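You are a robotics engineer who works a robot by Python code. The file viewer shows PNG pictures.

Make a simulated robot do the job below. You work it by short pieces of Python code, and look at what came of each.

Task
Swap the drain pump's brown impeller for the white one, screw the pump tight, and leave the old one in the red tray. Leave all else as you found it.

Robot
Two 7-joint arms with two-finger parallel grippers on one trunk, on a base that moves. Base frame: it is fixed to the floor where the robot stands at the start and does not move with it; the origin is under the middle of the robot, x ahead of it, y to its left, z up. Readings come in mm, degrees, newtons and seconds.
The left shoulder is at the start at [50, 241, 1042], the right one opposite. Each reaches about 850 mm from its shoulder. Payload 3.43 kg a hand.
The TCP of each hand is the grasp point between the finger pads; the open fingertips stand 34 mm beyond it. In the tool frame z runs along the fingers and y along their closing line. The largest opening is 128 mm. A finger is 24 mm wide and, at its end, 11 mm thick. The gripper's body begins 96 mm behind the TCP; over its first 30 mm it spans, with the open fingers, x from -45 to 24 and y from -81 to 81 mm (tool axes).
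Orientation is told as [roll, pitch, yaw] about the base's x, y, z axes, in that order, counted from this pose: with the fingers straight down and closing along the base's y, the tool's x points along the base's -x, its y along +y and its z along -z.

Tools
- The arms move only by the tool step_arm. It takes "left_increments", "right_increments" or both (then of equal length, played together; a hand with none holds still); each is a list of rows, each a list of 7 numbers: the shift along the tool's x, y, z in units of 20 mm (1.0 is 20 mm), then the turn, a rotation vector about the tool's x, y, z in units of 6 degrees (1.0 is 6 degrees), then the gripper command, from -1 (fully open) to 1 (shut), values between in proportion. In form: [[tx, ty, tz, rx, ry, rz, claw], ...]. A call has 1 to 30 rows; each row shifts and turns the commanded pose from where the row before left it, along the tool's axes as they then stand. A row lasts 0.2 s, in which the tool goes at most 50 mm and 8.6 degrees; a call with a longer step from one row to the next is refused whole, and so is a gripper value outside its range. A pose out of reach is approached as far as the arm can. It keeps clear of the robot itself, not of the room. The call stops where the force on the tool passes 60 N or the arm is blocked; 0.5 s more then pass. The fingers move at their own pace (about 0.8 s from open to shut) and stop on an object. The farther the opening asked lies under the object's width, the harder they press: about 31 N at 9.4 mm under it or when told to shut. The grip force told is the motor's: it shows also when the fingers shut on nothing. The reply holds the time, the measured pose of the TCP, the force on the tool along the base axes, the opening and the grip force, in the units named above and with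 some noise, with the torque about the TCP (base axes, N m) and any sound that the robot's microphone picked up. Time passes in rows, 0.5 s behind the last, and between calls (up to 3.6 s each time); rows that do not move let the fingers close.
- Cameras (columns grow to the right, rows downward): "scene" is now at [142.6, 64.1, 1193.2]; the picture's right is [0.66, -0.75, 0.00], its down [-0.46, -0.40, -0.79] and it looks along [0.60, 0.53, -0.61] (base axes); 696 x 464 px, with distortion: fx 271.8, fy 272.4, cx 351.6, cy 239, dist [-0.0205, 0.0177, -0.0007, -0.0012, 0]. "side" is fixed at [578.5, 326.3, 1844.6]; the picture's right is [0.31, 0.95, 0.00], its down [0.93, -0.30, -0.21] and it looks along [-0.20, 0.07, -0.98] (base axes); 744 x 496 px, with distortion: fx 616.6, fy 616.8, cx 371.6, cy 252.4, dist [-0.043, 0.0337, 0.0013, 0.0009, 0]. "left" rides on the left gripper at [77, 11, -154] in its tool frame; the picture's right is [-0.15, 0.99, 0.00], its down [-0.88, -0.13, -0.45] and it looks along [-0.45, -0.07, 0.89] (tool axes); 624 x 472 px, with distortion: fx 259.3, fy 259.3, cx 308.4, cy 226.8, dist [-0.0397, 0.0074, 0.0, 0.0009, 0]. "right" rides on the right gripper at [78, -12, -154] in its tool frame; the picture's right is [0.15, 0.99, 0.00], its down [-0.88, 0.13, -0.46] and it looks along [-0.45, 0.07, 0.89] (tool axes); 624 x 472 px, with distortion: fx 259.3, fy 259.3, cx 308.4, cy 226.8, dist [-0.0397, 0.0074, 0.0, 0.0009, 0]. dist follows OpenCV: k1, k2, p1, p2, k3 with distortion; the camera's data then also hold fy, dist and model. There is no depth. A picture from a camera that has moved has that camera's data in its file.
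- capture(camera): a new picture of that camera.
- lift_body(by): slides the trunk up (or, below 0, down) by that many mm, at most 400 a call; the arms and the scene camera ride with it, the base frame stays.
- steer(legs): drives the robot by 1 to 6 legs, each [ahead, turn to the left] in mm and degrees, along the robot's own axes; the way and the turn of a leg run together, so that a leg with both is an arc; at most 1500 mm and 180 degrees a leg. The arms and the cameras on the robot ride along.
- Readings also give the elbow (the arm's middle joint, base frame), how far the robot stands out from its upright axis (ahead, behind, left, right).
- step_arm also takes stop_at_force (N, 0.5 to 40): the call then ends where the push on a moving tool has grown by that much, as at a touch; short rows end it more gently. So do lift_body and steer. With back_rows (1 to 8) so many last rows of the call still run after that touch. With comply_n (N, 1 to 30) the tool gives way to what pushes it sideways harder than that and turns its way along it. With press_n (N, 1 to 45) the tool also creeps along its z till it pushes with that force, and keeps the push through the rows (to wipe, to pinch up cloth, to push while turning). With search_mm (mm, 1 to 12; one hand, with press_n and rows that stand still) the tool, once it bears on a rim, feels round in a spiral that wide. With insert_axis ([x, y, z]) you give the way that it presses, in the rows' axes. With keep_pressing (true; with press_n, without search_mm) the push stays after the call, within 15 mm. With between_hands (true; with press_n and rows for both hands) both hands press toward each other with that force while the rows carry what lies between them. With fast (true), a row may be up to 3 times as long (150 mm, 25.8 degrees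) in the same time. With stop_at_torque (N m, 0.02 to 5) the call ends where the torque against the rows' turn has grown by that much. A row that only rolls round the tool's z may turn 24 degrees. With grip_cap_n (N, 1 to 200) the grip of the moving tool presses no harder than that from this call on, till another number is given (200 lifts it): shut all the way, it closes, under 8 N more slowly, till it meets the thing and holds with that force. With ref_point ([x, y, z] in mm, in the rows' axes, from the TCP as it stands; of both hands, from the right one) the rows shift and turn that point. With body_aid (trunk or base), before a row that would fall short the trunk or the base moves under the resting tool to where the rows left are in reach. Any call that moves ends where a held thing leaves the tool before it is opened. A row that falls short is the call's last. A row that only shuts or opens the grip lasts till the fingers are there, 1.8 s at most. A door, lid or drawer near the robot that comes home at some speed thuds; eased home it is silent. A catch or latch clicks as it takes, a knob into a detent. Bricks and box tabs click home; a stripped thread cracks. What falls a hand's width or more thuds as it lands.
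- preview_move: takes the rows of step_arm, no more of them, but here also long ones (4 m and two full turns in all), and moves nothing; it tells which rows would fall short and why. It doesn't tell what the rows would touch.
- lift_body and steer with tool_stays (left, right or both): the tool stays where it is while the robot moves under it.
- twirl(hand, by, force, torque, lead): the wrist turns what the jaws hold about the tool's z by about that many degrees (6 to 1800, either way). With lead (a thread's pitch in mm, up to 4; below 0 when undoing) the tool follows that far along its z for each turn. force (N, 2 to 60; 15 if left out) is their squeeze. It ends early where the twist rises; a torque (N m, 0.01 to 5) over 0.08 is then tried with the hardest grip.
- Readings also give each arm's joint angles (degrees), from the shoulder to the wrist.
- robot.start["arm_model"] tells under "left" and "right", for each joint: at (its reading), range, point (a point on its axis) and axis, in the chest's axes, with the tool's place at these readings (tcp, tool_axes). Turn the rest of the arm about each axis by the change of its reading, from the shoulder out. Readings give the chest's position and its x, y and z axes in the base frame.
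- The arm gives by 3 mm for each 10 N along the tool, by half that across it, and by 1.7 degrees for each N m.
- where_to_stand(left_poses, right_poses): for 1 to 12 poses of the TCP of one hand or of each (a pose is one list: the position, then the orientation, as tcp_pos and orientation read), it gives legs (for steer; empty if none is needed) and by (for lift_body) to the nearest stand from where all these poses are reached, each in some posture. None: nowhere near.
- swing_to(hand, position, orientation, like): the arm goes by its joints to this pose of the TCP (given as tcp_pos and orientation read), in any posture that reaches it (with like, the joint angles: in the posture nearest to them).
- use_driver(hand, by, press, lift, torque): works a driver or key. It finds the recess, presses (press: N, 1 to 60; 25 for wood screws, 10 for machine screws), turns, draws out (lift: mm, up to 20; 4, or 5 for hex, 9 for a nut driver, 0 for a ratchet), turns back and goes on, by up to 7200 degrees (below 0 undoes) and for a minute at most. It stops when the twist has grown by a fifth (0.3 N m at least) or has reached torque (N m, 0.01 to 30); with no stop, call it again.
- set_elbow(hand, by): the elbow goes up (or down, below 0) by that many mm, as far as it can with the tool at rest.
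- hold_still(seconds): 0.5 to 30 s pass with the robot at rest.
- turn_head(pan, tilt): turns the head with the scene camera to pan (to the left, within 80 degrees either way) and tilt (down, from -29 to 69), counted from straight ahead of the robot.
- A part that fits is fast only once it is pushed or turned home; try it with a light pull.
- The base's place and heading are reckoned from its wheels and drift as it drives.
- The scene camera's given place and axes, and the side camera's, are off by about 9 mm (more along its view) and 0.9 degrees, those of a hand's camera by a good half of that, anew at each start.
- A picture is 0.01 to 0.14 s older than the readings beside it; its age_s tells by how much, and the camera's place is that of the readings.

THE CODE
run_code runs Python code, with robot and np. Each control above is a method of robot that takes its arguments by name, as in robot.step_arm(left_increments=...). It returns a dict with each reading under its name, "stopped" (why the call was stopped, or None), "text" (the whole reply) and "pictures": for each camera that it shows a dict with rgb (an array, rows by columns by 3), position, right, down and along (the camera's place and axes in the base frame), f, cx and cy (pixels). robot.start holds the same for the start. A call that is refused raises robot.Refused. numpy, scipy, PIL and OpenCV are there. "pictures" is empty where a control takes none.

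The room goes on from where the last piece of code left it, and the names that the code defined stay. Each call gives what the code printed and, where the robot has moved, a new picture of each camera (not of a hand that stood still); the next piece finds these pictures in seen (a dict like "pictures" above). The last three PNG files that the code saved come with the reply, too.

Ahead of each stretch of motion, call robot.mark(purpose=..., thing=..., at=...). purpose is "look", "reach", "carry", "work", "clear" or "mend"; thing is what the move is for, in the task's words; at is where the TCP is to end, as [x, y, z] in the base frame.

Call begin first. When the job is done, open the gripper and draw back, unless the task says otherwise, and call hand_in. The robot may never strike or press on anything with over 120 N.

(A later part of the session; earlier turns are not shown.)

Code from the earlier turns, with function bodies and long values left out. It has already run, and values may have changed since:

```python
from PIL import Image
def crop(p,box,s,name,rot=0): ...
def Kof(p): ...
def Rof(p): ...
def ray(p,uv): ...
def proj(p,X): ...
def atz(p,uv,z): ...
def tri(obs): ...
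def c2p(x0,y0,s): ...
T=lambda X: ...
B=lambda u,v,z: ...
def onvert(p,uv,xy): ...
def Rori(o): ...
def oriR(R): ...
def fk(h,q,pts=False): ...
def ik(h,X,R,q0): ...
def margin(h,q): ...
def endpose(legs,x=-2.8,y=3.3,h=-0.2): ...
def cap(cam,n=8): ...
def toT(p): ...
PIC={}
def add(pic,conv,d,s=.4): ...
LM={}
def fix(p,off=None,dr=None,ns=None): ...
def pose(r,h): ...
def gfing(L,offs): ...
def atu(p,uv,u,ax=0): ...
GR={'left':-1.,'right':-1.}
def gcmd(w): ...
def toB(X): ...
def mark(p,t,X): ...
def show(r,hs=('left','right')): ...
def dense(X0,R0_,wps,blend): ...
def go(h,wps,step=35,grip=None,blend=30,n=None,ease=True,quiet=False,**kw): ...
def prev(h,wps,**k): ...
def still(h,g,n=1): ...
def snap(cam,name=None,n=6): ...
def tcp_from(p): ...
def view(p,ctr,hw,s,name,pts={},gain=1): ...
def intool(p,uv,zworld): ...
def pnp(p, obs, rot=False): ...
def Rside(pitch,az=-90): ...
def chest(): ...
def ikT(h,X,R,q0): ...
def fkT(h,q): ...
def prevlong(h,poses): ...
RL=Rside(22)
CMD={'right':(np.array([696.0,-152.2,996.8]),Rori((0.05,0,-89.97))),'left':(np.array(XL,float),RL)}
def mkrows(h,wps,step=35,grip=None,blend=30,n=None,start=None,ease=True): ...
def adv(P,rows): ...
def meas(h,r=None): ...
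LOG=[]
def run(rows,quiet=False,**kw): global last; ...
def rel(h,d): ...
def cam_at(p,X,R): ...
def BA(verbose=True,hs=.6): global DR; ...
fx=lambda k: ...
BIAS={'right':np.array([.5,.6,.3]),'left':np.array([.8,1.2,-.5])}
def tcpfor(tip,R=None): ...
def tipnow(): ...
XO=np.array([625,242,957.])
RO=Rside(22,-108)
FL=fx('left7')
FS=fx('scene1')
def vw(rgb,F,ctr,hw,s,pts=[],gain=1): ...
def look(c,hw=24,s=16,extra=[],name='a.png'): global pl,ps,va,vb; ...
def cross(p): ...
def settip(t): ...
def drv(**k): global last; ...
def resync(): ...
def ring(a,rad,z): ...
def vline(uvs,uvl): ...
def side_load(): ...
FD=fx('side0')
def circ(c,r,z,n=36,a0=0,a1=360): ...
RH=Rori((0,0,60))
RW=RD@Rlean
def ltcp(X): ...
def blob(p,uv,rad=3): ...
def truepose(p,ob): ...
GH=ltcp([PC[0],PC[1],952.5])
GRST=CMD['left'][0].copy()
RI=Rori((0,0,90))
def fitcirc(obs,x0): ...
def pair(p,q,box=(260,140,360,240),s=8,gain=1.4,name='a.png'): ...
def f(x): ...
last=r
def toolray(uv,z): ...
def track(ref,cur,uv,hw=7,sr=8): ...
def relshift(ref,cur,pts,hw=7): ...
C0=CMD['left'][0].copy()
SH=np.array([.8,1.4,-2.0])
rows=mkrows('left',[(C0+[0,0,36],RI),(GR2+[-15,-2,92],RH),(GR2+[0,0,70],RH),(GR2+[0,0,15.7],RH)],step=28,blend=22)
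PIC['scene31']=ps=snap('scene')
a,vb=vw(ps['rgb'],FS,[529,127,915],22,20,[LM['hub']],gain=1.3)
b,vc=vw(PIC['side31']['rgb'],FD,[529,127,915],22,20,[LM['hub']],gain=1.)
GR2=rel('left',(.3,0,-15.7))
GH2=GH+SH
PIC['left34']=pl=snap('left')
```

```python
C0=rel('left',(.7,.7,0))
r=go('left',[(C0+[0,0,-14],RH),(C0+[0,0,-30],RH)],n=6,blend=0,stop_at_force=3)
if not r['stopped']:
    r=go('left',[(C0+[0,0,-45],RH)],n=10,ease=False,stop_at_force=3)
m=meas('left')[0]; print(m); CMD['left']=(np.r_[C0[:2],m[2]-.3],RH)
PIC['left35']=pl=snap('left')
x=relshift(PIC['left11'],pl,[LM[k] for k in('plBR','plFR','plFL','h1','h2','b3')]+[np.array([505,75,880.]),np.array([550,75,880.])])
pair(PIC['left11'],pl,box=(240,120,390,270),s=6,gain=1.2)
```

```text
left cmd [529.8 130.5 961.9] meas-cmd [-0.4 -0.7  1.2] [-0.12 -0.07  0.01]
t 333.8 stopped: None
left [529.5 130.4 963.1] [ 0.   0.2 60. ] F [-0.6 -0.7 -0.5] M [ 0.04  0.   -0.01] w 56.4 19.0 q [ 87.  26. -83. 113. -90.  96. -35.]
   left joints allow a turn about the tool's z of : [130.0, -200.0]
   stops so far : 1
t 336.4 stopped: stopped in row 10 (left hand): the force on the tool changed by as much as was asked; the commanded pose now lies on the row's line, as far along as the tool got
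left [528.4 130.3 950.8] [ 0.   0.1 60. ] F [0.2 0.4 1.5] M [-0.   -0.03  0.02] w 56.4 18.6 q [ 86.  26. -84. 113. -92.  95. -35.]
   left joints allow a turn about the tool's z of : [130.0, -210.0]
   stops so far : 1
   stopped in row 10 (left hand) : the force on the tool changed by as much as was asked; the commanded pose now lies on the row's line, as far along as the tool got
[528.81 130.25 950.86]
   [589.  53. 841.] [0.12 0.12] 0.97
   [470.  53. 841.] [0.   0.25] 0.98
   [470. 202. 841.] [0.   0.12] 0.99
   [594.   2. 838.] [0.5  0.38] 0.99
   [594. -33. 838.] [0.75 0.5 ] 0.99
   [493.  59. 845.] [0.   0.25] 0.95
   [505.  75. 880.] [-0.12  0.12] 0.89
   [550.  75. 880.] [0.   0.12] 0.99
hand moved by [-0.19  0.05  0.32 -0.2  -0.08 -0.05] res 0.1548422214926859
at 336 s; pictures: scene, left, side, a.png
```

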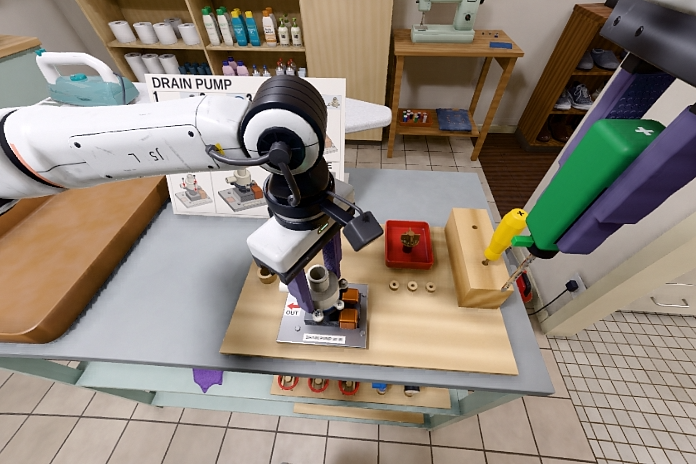

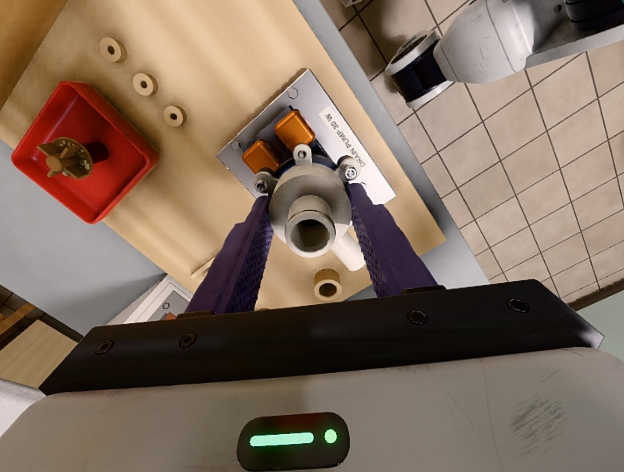

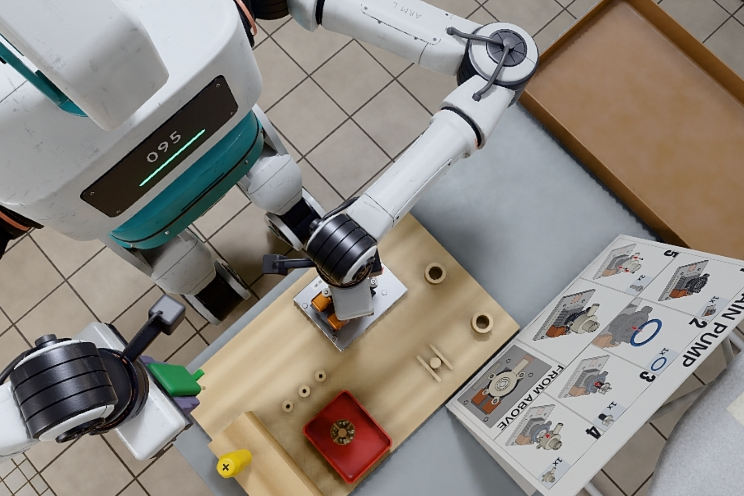

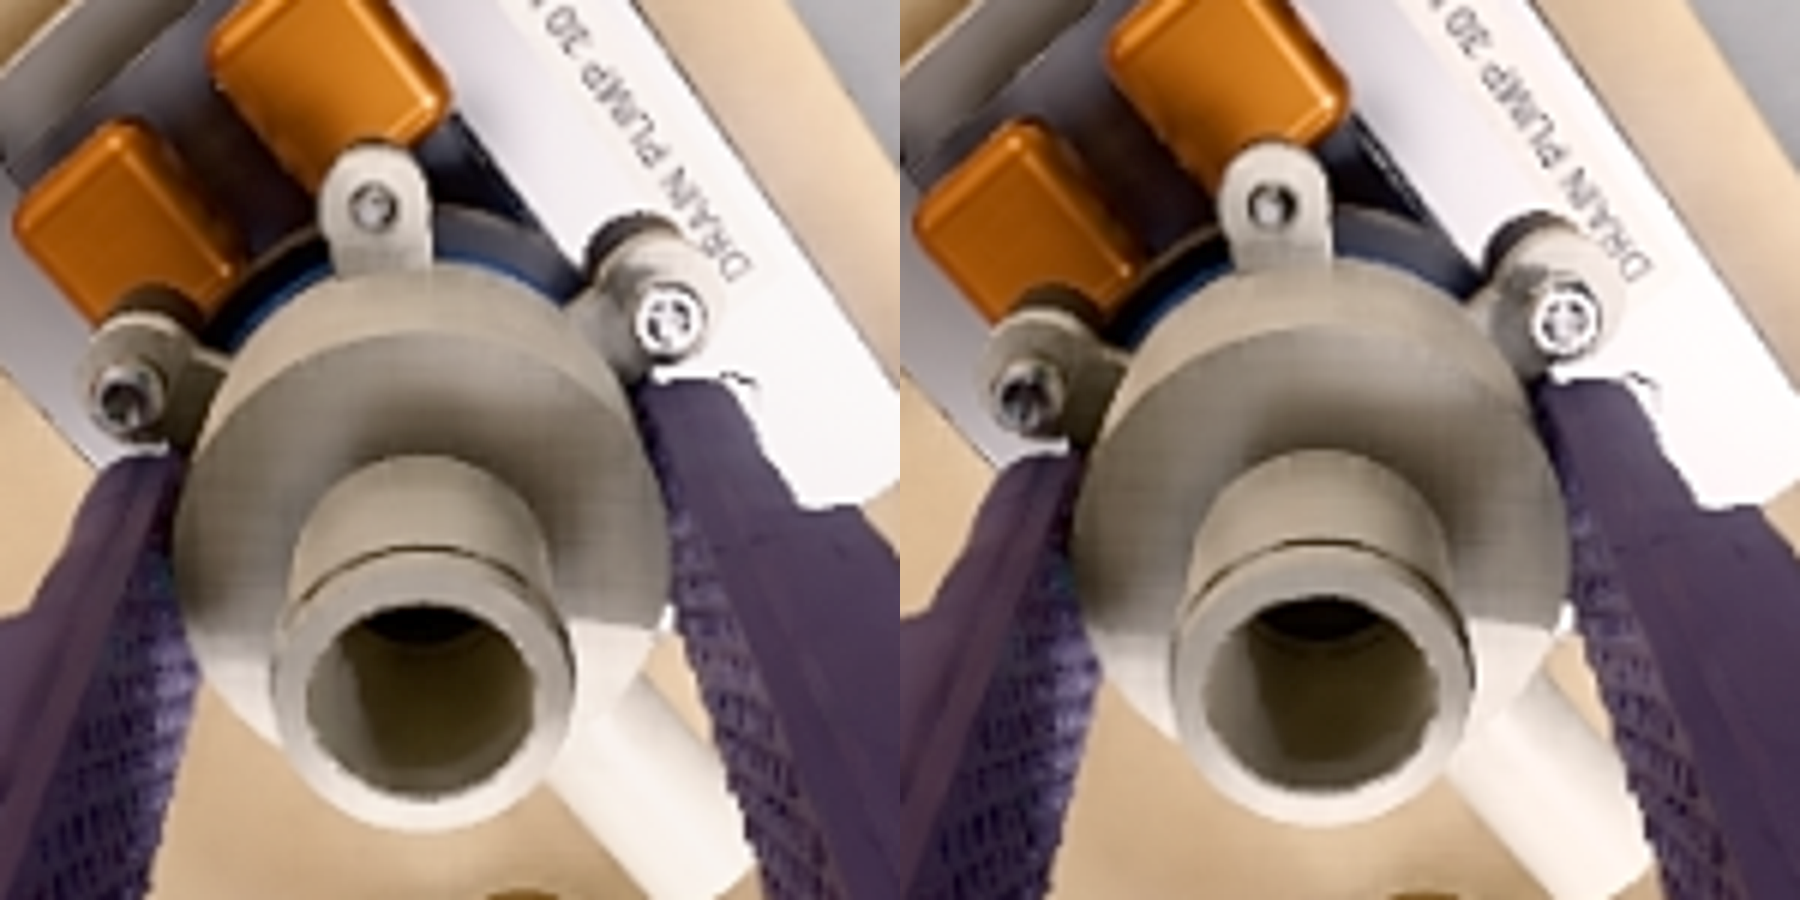

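```python
mark('clear','pump housing',rel('left',(0,0,75)))
run({'left':still('left',gcmd(76),1)},quiet=True,grip_cap_n=200)
PIC['left36']=snap('left')
XP=np.array([556.4,152,1078.5])
rl=mkrows('left',[(rel('left',(0,0,85)),RH),(XP+[0,18,3],RL),(XP,RL)],step=38,blend=22)
for w in rl[6:]: w[6]=1.
XB=np.array([556.5,68.4,1135.3])
rr=mkrows('right',[(XB,RW)],n=9); rr=still('right',1.,len(rl)-9)+rr
print(len(rl),robot.preview_move(left_increments=rl,right_increments=rr)['text'])
mark('reach',"the screwdriver's direction bar",XP)
run({'left':rl,'right':rr})
ps=snap('scene'); pl=snap('left')
a=Image.fromarray(ps['rgb']).crop((290,170,400,280)).resize((880,880),Image.BICUBIC); b=Image.fromarray(pl['rgb']).crop((255,120,365,230)).resize((880,880),Image.BICUBIC); Image.fromarray(np.hstack([a,b])).save('a.png')
```

```text
left cmd [529.8 130.5 950.6] meas-cmd [-1.6 -0.5  0.2] [-0.06 -0.07  0.04]
16 every row is in reach
left cmd [ 556.4  152.  1078.5] meas-cmd [-0.8 -1.4  0.4] [ 0.04 -0.09  0.06]
right cmd [ 556.5   68.4 1135.3] meas-cmd [-3.2  3.2 -0.3] [-0.08 -0.33 -0.08]
t 340.8 stopped: None
left [ 555.3  150.3 1079.5] [-0.3 68.1 89.7] F [ 0.7 -0.3  0.8] M [-0.05 -0.04  0.  ] w 0.0 21.8 q [ 60.  62. -56. 115. -48.  54. -56.]
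right [ 552.7   72.2 1135.2] [  0.2  -0.5 -90.1] F [-0.  -0.3 -3. ] M [-0.01 -0.    0.  ] w 42.0 31.1 q [118.  11. -89.  88. -63.  98.  -9.]
   left joints allow a turn about the tool's z of : [130.0, -280.0]
   right joints allow a turn about the tool's z of : [220.0, -160.0]
   stops so far : 1
at 341 s; pictures: scene, right, left, side, a.png
```

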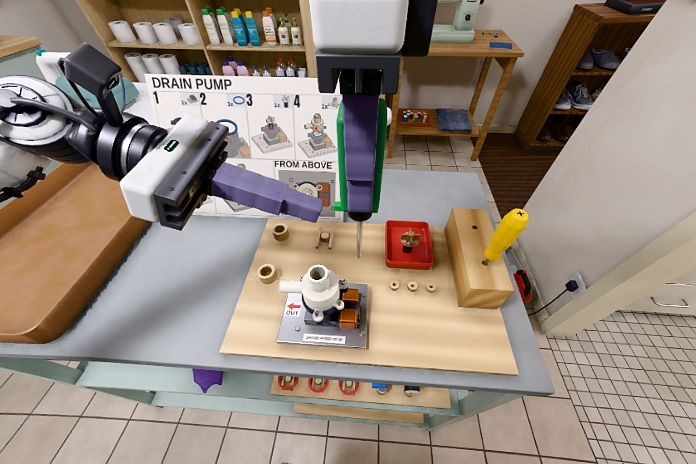

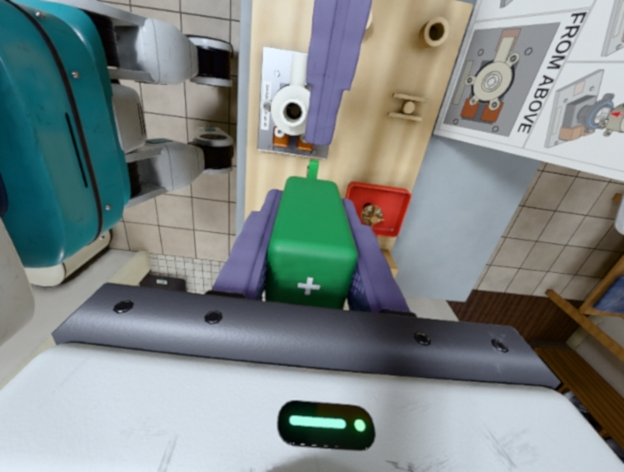

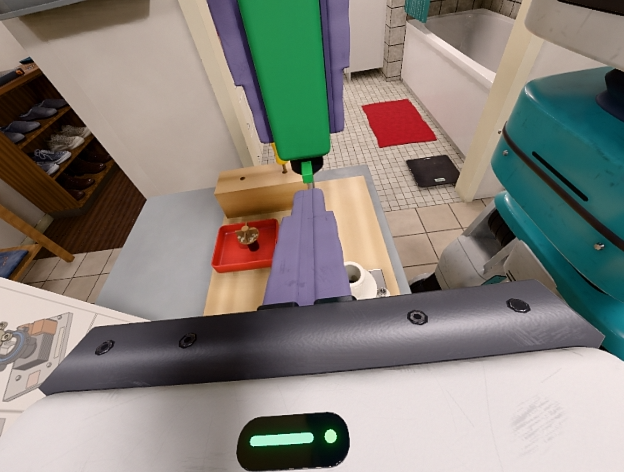

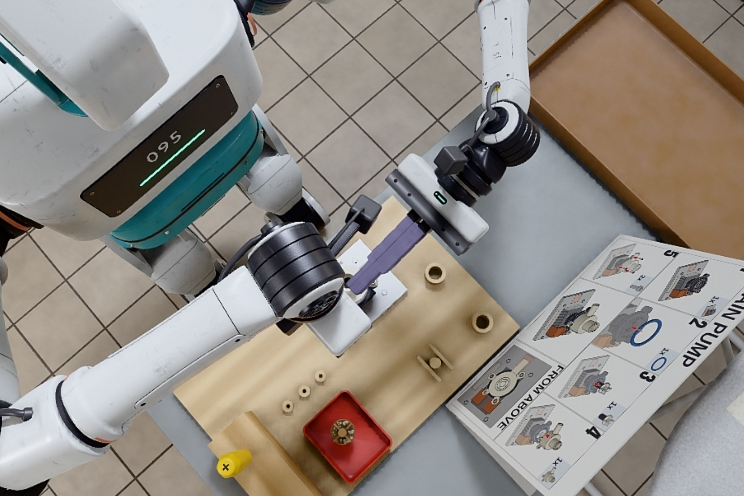

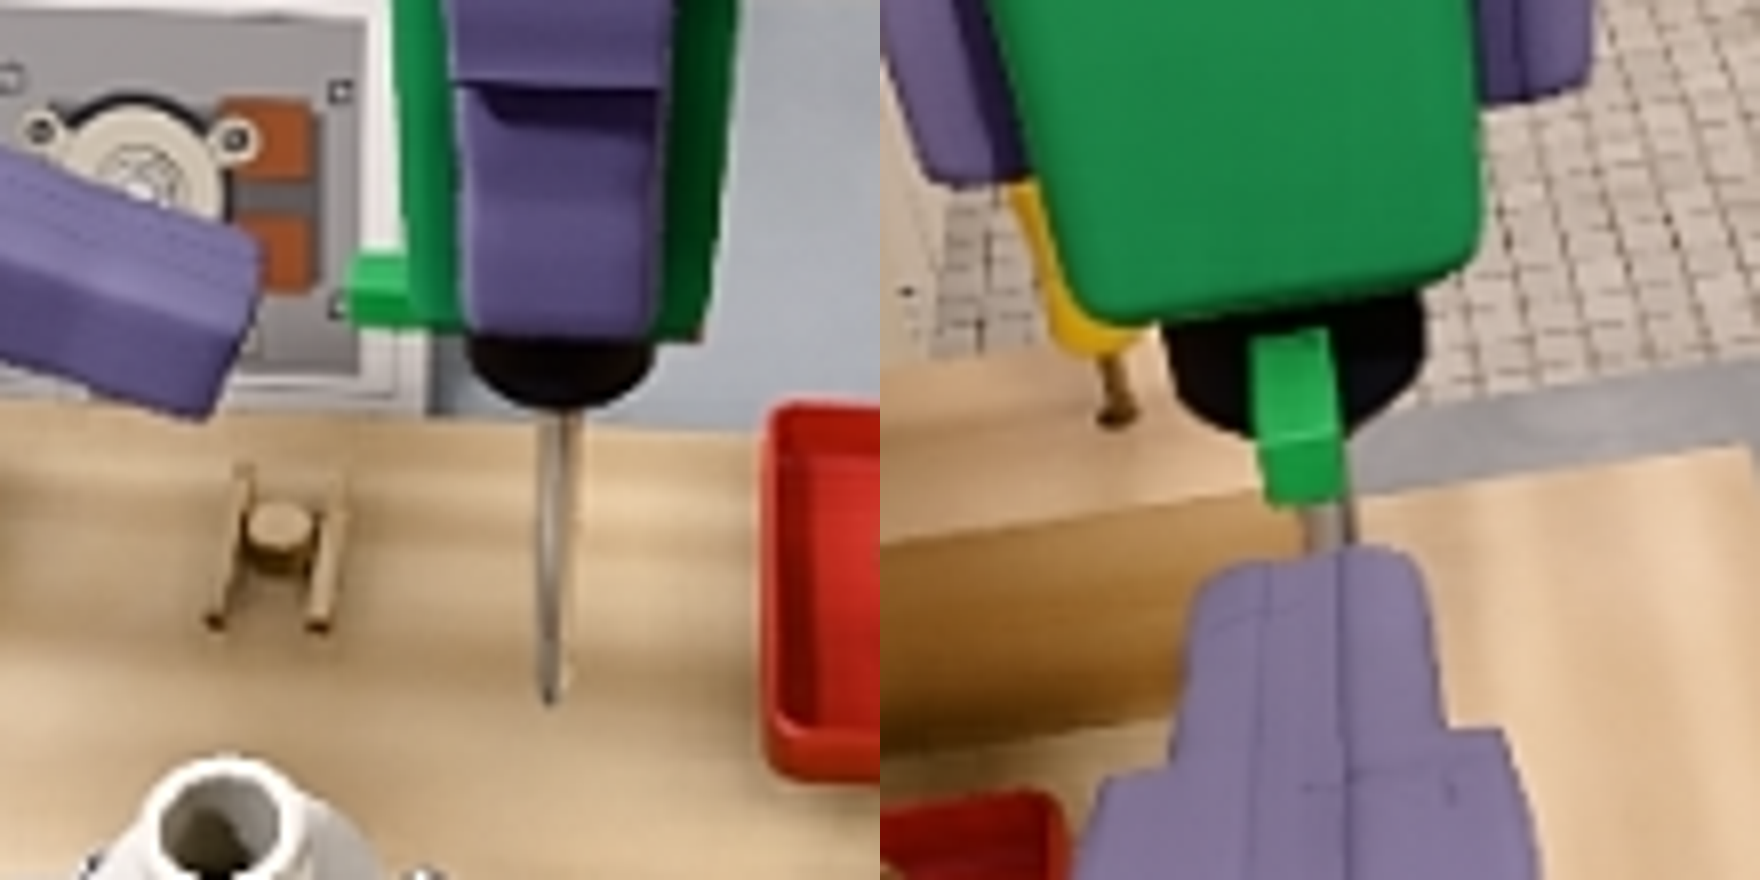

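```python
mark('work',"the screwdriver's direction bar",rel('left',(0,-20.5,0)))
C0=rel('left',(0,-20.5,0))
r=go('left',[(C0,RL)],n=7,stop_at_force=9)
if r['stopped']: CMD['left']=(np.array([C0[0],CMD['left'][0][1]+1.4,C0[2]]),RL)
ps=snap('scene'); pr=snap('right'); print(cross(pr),cross(PIC['right5']))
pair(PIC['scene4'],ps,box=(300,170,400,270),s=8,gain=1.1)
```

```text
left cmd [ 556.4  131.5 1078.5] meas-cmd [-0.7 -0.1 -0.4] [ 0.11 -0.08  0.09]
t 342.6 stopped: None
left [ 554.9  131.2 1078.9] [-0.3 68.  89.7] F [-0.1 -0.9 -0.2] M [-0.03 -0.02  0.  ] w 0.0 21.3 q [ 63.  60. -60. 116. -50.  52. -54.]
   left joints allow a turn about the tool's z of : [130.0, -280.0]
   heard : click
   stops so far : 1
[308.48 283.84 171.68 309.89 176.6 ] [308.68 283.83 170.79 311.64 176.19]
at 343 s; pictures: scene, left, side, a.png
```

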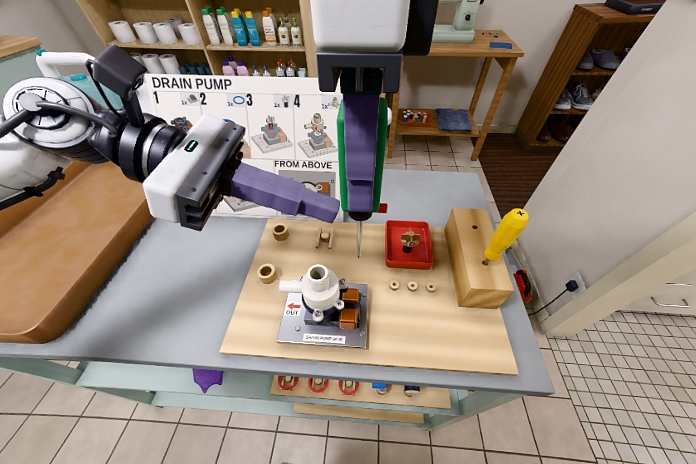

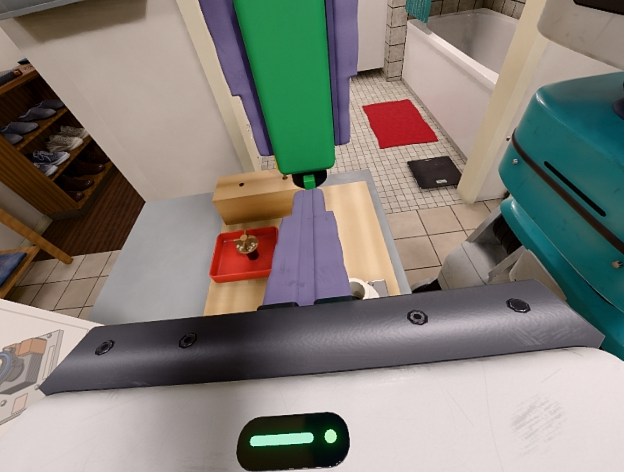

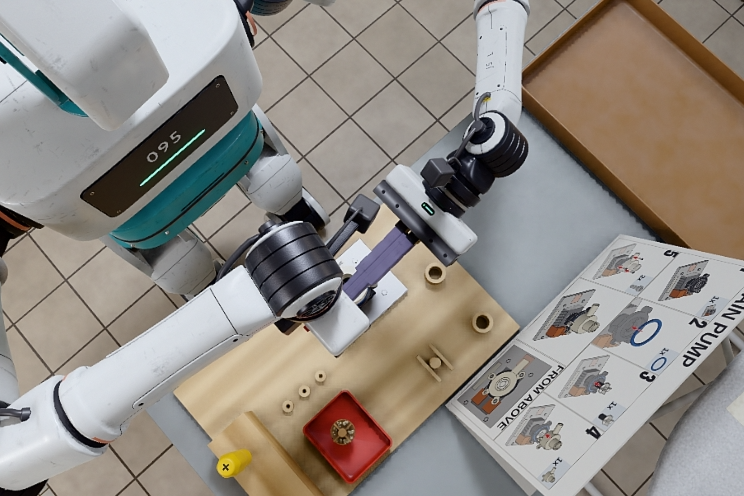

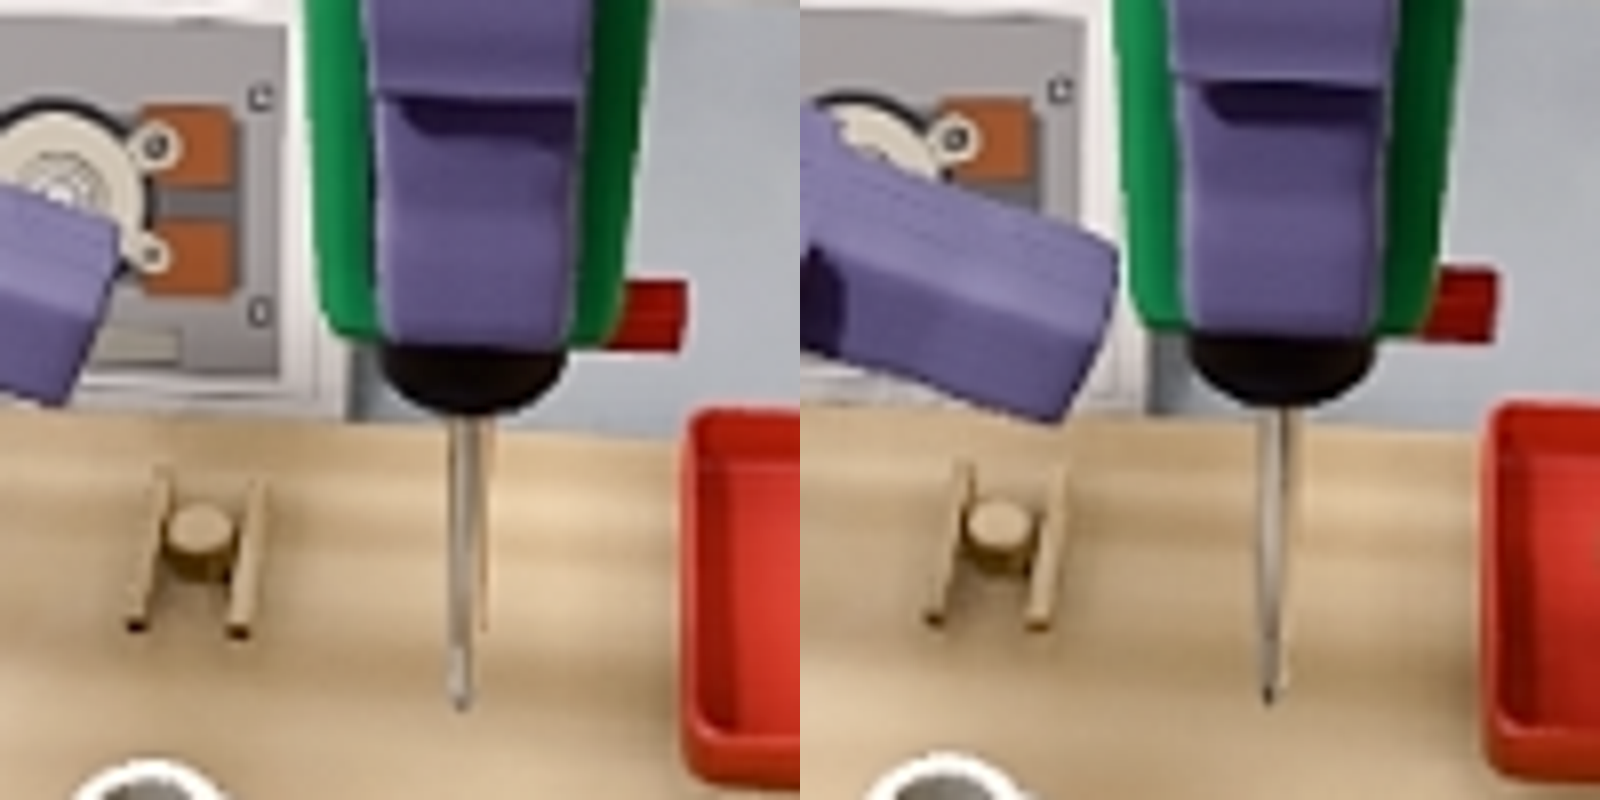

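```python
ps=snap('scene'); pd=snap('side'); pl=snap('left')
Image.fromarray(ps['rgb'].astype(np.uint8)).resize((1392,928),Image.LANCZOS).save('a.png')
Image.fromarray(pd['rgb'].astype(np.uint8)).resize((1488,992),Image.LANCZOS).save('b.png')
Image.fromarray(pl['rgb'].astype(np.uint8)).resize((1248,944),Image.LANCZOS).save('c.png')
print(BIAS,GR,XO,oriR(RO),oriR(RL)); show(last)
```

```text
{'right': array([0.5, 0.6, 0.3]), 'left': array([ 0. , -0.6, -0.8])} {'left': 1.0, 'right': 1.0} [625. 242. 957.] [-0. 68. 72.] [-0. 68. 90.]
t 342.6 stopped: None
left [ 554.9  131.2 1078.9] [-0.3 68.  89.7] F [-0.1 -0.9 -0.2] M [-0.03 -0.02  0.  ] w 0.0 21.3 q [ 63.  60. -60. 116. -50.  52. -54.]
right [ 553.7   70.5 1136. ] [  0.3  -0.3 -90.1] F [-0.5 -0.9 -3.1] M [0.   0.   0.01] w 42.0 31.1 q [118.  11. -88.  88. -63.  98.  -9.]
   left joints allow a turn about the tool's z of : [130.0, -280.0]
   heard : click
   stops so far : 1
at 343 s; pictures: a.png, b.png, c.png
```

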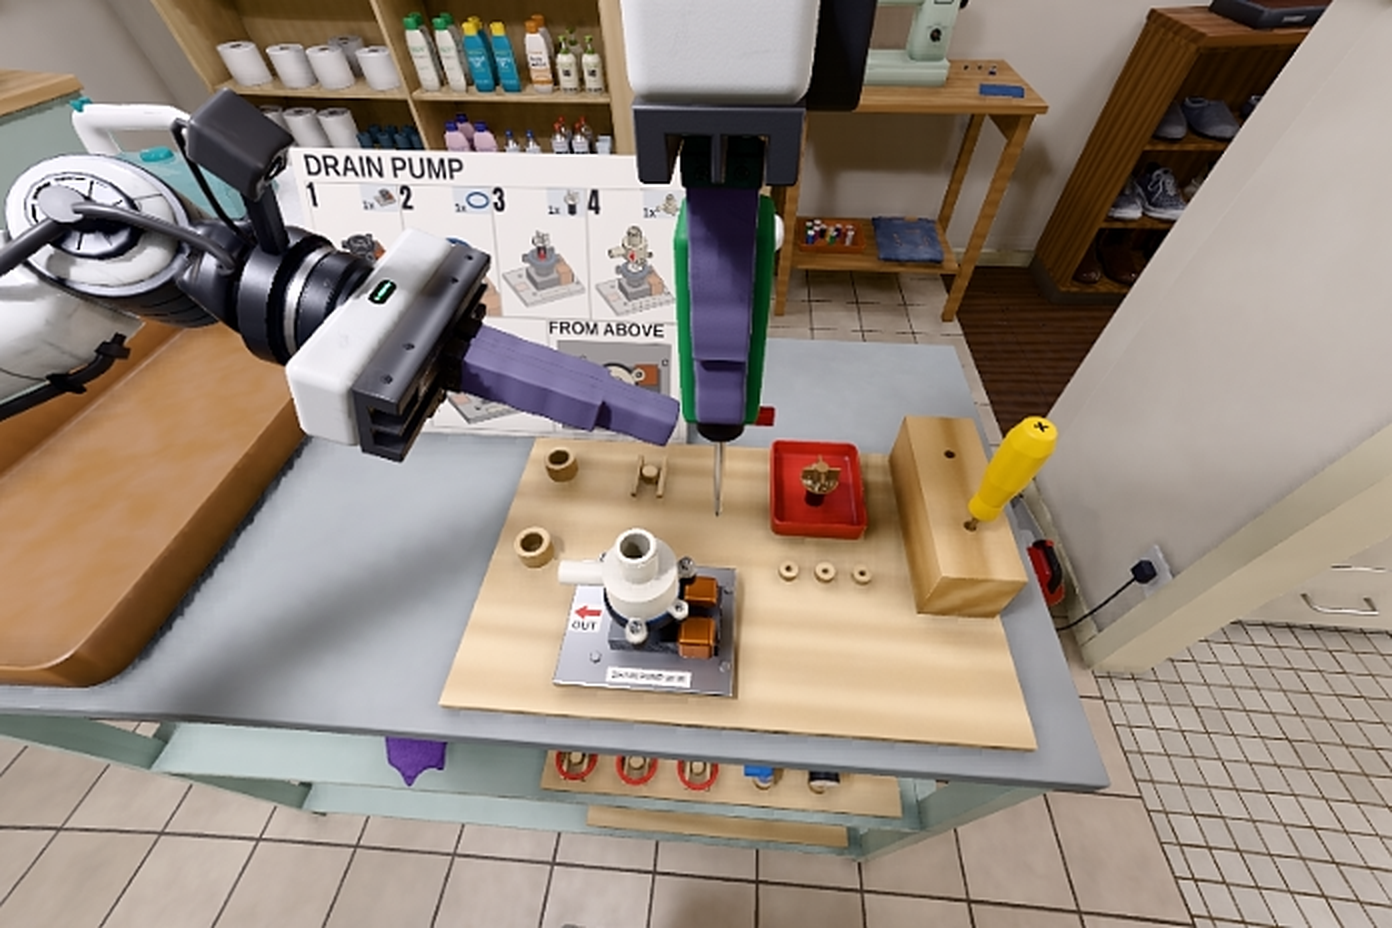

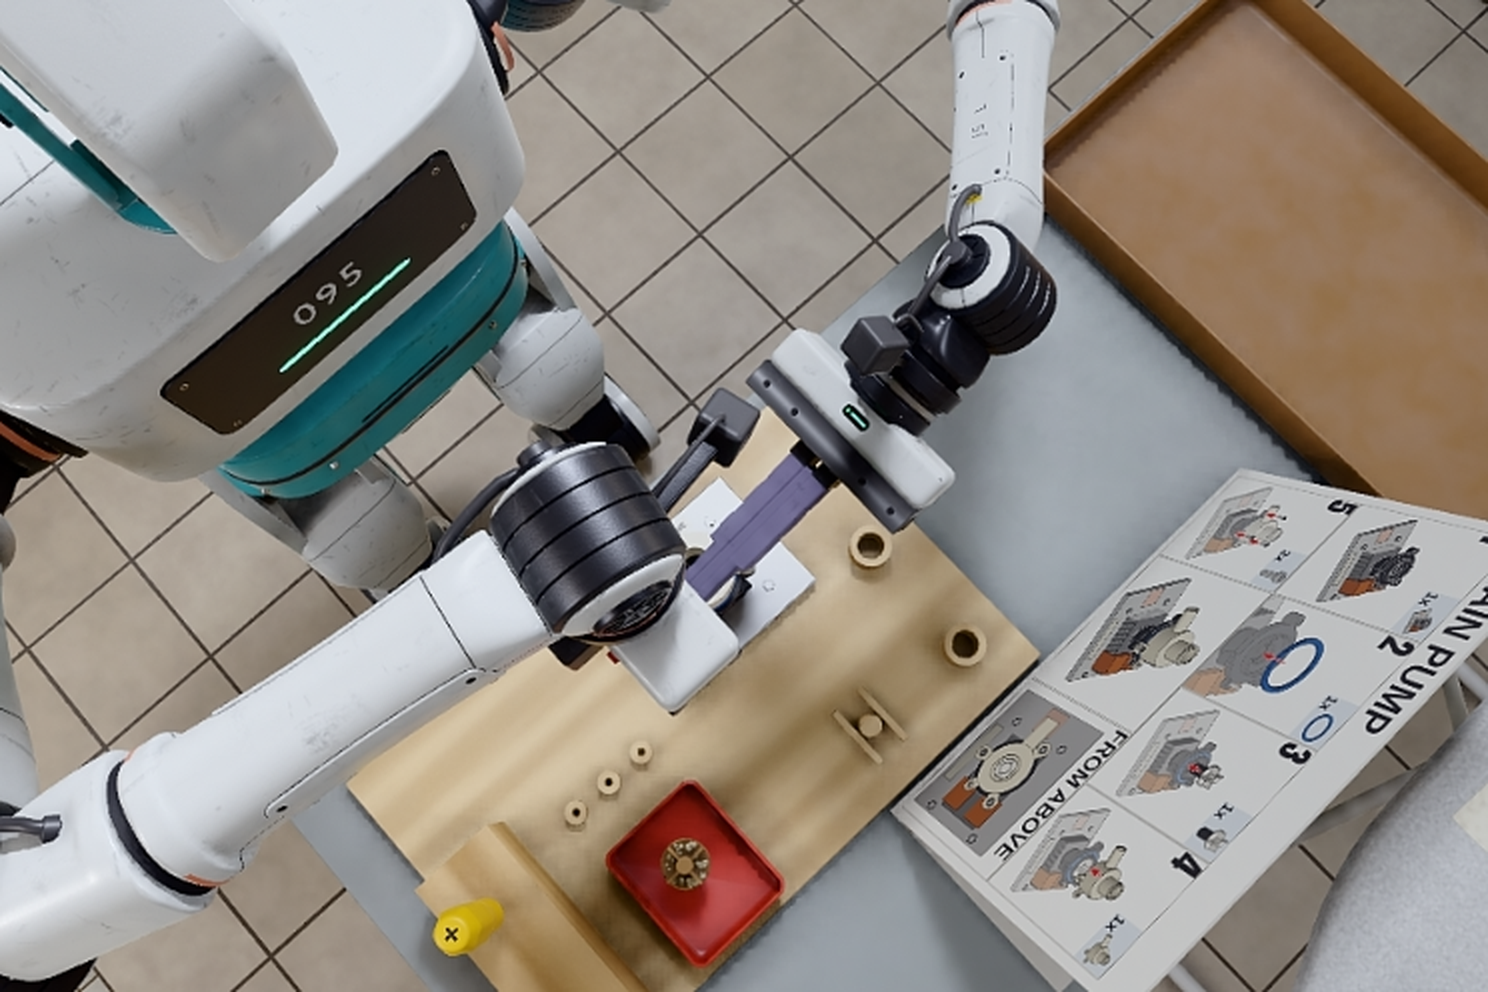

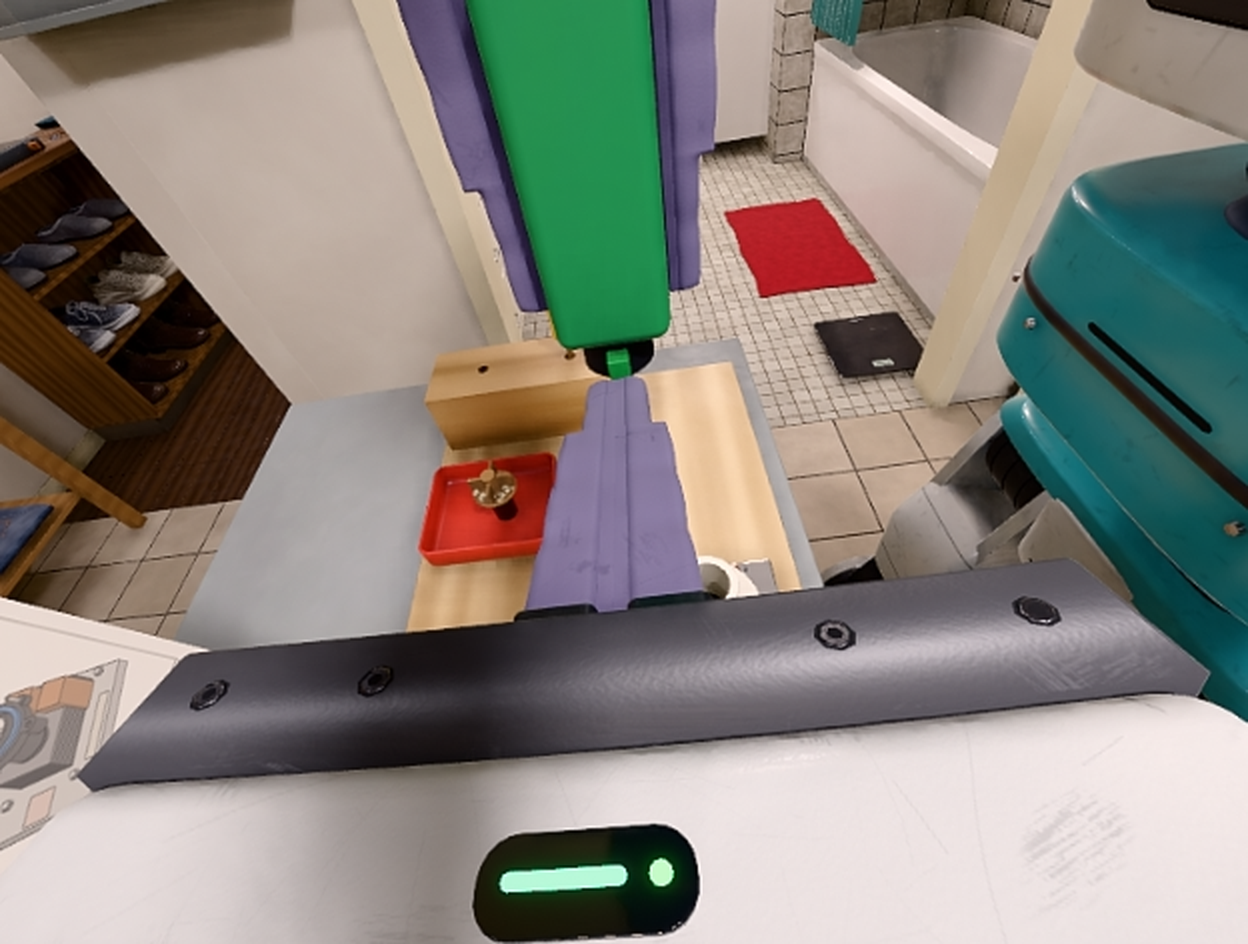

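```python
for h,X,d in LOG[-70:]: print(h,X.round(1),d.round(1))
print(meas('right'),meas('left')[0])
print(tipnow())
for k in ['left6','left7','left8','left9','left10']:
    X,R=tcp_from(PIC[k]); print(k,X.round(1),oriR(R).round(1))
```

```text
right [ 555.   70. 1135.] [0.3 0.7 0.7]
left [ 555.  160. 1084.] [ 1.1  1.4 -0.7]
right [ 555.   70. 1135.] [0.1 1.7 0.1]
left [ 551.    95.5 1081. ] [ 1.   1.  -0.4]
left [ 530.    95.5 1081. ] [ 0.8  1.4 -0.3]
left [625. 242. 957.] [0.9 0.7 0.3]
right [ 548.6   94.3 1083.2] [ 0.7  1.1 -1.3]
right [ 546.3   95.9 1103. ] [ 1.  -0.8  0.4]
right [ 549.1   94.6 1087.2] [-1.1  1.9  0.1]
right [ 544.4   93.8 1086.4] [ 1.2  0.7 -5.6]
right [ 546.    94.3 1084.7] [ 1.2 -0.5  0.1]
right [ 491.4  125.8 1082.6] [-1.   2.8  0.2]
right [ 490.9  124.6 1074.6] [-0.9  2.7  1.3]
right [ 489.7  125.5 1084.9] [-0.6  1.7  1.3]
right [ 548.   158.4 1082.7] [-1.   3.   0.9]
right [ 548.3  158.3 1074.7] [-1.7  2.   1.2]
right [ 549.4  159.6 1086.7] [-0.8  2.9 -0.6]
left [ 528.1  126.2 1018.5] [0.8 0.3 0.3]
right [ 510. -120. 1145.] [-3.4  1.8 -0.2]
left [528.3 128.4 951.9] [ 0.3  1.8 -0.3]
left [528.3 128.4 951.9] [ 0.5  1.6 -0.5]
left [528.3 128.4 993.9] [ 1.1  0.6 -0.6]
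left [703.8 153.  898.7] [-0.4  1.4 -2.1]
left [704.1 153.  883. ] [ 0.3  0.3 -1.7]
left [528.5 128.5 977.4] [ 0.2  0.3 -1.2]
left [528.5 129.4 946.2] [-0.2  0.7 -2.1]
left [528.5 129.4 946.2] [ 0.2  0.6 -2.4]
left [528.5 129.4 949.2] [ 0.6 -0.1 -1.8]
left [528.5 129.4 949.2] [ 0.7 -0.2 -1.9]
left [528.5 128.8 956.2] [ 0.3  1.3 -1. ]
left [528.5 128.8 950.4] [-0.6  0.5 -1.6]
left [529.  129.6 973.5] [-0.1 -1.5 -0.9]
left [529.  129.3 948.2] [-0.4 -1.2  0.3]
left [529.  129.3 952.2] [ 0.6 -0.5  0.6]
left [ 529.   129.3 1006.2] [ 0.  -0.8 -0.5]
left [682. -25. 921.] [ 0.5 -1.3  1. ]
left [682.  -25.  910.9] [-0.2 -0.6  0.9]
left [599.1 253.  934.1] [-1.  -0.8  0.8]
left [599.2 254.1 909.8] [-2.  -0.8  0.7]
left [599.8 254.2 910.1] [-0.6 -1.1 -0.5]
left [599.8 254.2 942.1] [-1.  -1.1  0.5]
left [ 529.   129.3 1004.2] [-1.2 -1.6  1.1]
left [529.6 129.9 944.2] [-0.9 -2.1  5.9]
left [529.6 129.9 950.2] [-1.1 -1.4  1.5]
left [529.6 129.9 937.2] [-0.8 -1.4 13.4]
left [529.6 129.9 950.2] [-0.4 -1.3  0.6]
left [529.7 129.6 949.2] [-0.4 -1.4  1.6]
left [704.9 154.4 896.7] [-1.6 -1.5  0.5]
left [705.2 154.4 881. ] [-0.6 -1.2  0.7]
left [705.2 154.4 881. ] [-0.9 -1.5  0.5]
left [529.1 129.8 991.9] [-0.7 -1.8 -0.2]
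left [529.8 130.5 961.9] [-0.4 -0.7  1.2]
left [529.8 130.5 950.6] [-1.6 -0.5  0.2]
left [ 556.4  152.  1078.5] [-0.8 -1.4  0.4]
right [ 556.5   68.4 1135.3] [-3.2  3.2 -0.3]
left [ 556.4  131.5 1078.5] [-0.7 -0.1 -0.4]
(array([ 553.88,   69.89, 1136.4 ]), array([[ 0.  ,  1.  ,  0.01],
       [ 1.  , -0.  , -0.  ],
       [-0.  ,  0.01, -1.  ]])) [ 555.66  131.44 1078.09]
[556.91  70.28 973.09]
left6 [ 531.1   97.3 1080.5] [ 0.6 67.9 90.9]
left7 [626.8 243.  957.1] [ 0.2 68.  72.4]
left8 [625.7 243.5 957. ] [ 0.3 68.  72.4]
left9 [ 529.2  127.1 1019.2] [-0.1 -0.3 60.2]
left10 [528.6 130.  951.8] [-0.1 -0.3 60.2]
at 343 s; pictures: none, as the robot has not moved
```

```python
CMD['right']=(np.array([553.2,69.9,1135.7]),CMD['right'][1])
CMD['left']=(np.array([554.4,130.3,1078.2]),CMD['left'][1])
L=mkrows('left',[((554.4,175,1080),RL),((600,235,1020),Rside(22,-100)),(XO,RO)],step=30,grip=-1.)
for r_ in L[:2]: r_[6]=1.
T=tcpfor(LM['sR']+[0,0,11.5])
Rr=mkrows('right',[(tcpfor((549,92,950)),RW),(T,RW)],step=16,grip=1.,blend=15)
print(len(L),len(Rr))
Rr=still('right',1.,max(4,len(L)-len(Rr)))+Rr
L=L+still('left',-1.,len(Rr)-len(L))
print(robot.preview_move(left_increments=L,right_increments=Rr)['text'])
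mark('reach','right screw of the pump, with the driver',T)
r=run({'left':L,'right':Rr})
pl=snap('left','left37')
x=relshift(PIC['left7'],pl,[LM[k] for k in('b1','plBL','plFL','plBR','h1','h2','h3','blkFL','blkBL','inlet')])
print(FL['position'],fix(PIC['left7'])['position'])
look(LM['sR']+[0,0,4.3])
```

```text
9 6
every row is in reach
left cmd [625. 242. 957.] meas-cmd [1.6 0.6 0.9] [ 0.06 -0.1   0.01]
right cmd [ 547.5   92.7 1088.2] meas-cmd [ 1.1 -0.3 -1. ] [ 0.09 -0.38 -0.09]
t 345.1 stopped: None
left [625.8 241.9 957.7] [-0.2 68.  71.7] F [0.2 0.5 0.3] M [0.01 0.02 0.  ] w 127.8 0.1 q [ 58.  44. -59.  66. -45.  92. -94.]
right [ 548.8   93.3 1087.5] [  0.3  -0.3 -90.1] F [-1.2  0.3 -3.2] M [ 0.    0.   -0.03] w 42.0 31.2 q [114.   8. -92.  91. -66.  92.  -6.]
   left joints allow a turn about the tool's z of : [80.0, -300.0]
   right joints allow a turn about the tool's z of : [220.0, -170.0]
   stops so far : 1
   [493. 169. 845.] [0. 0.] 0.93
   [588. 202. 841.] [0.88 0.75] 0.87
   [470. 202. 841.] [0. 0.] 0.99
   [589.  53. 841.] [0.88 0.75] 0.99
   [594.   2. 838.] [0.75 0.75] 0.97
   [594. -33. 838.] [0.62 0.75] 0.97
   [594. -68. 838.] [0.75 0.62] 0.97
   [ 560. -116.  899.] [0.88 0.5 ] 0.97
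   [ 750. -117.  899.] [0.88 0.88] 0.99
   [529. 127. 968.] [1.62 1.12] 0.98
hand moved by [ 1.34  0.79  1.88 -0.05  0.06 -0.13] res 0.7616116568792678
[ 651.32  351.88 1079.97] [ 651.44  351.52 1080.87]
at 345 s; pictures: scene, right, left, side, a.png
```

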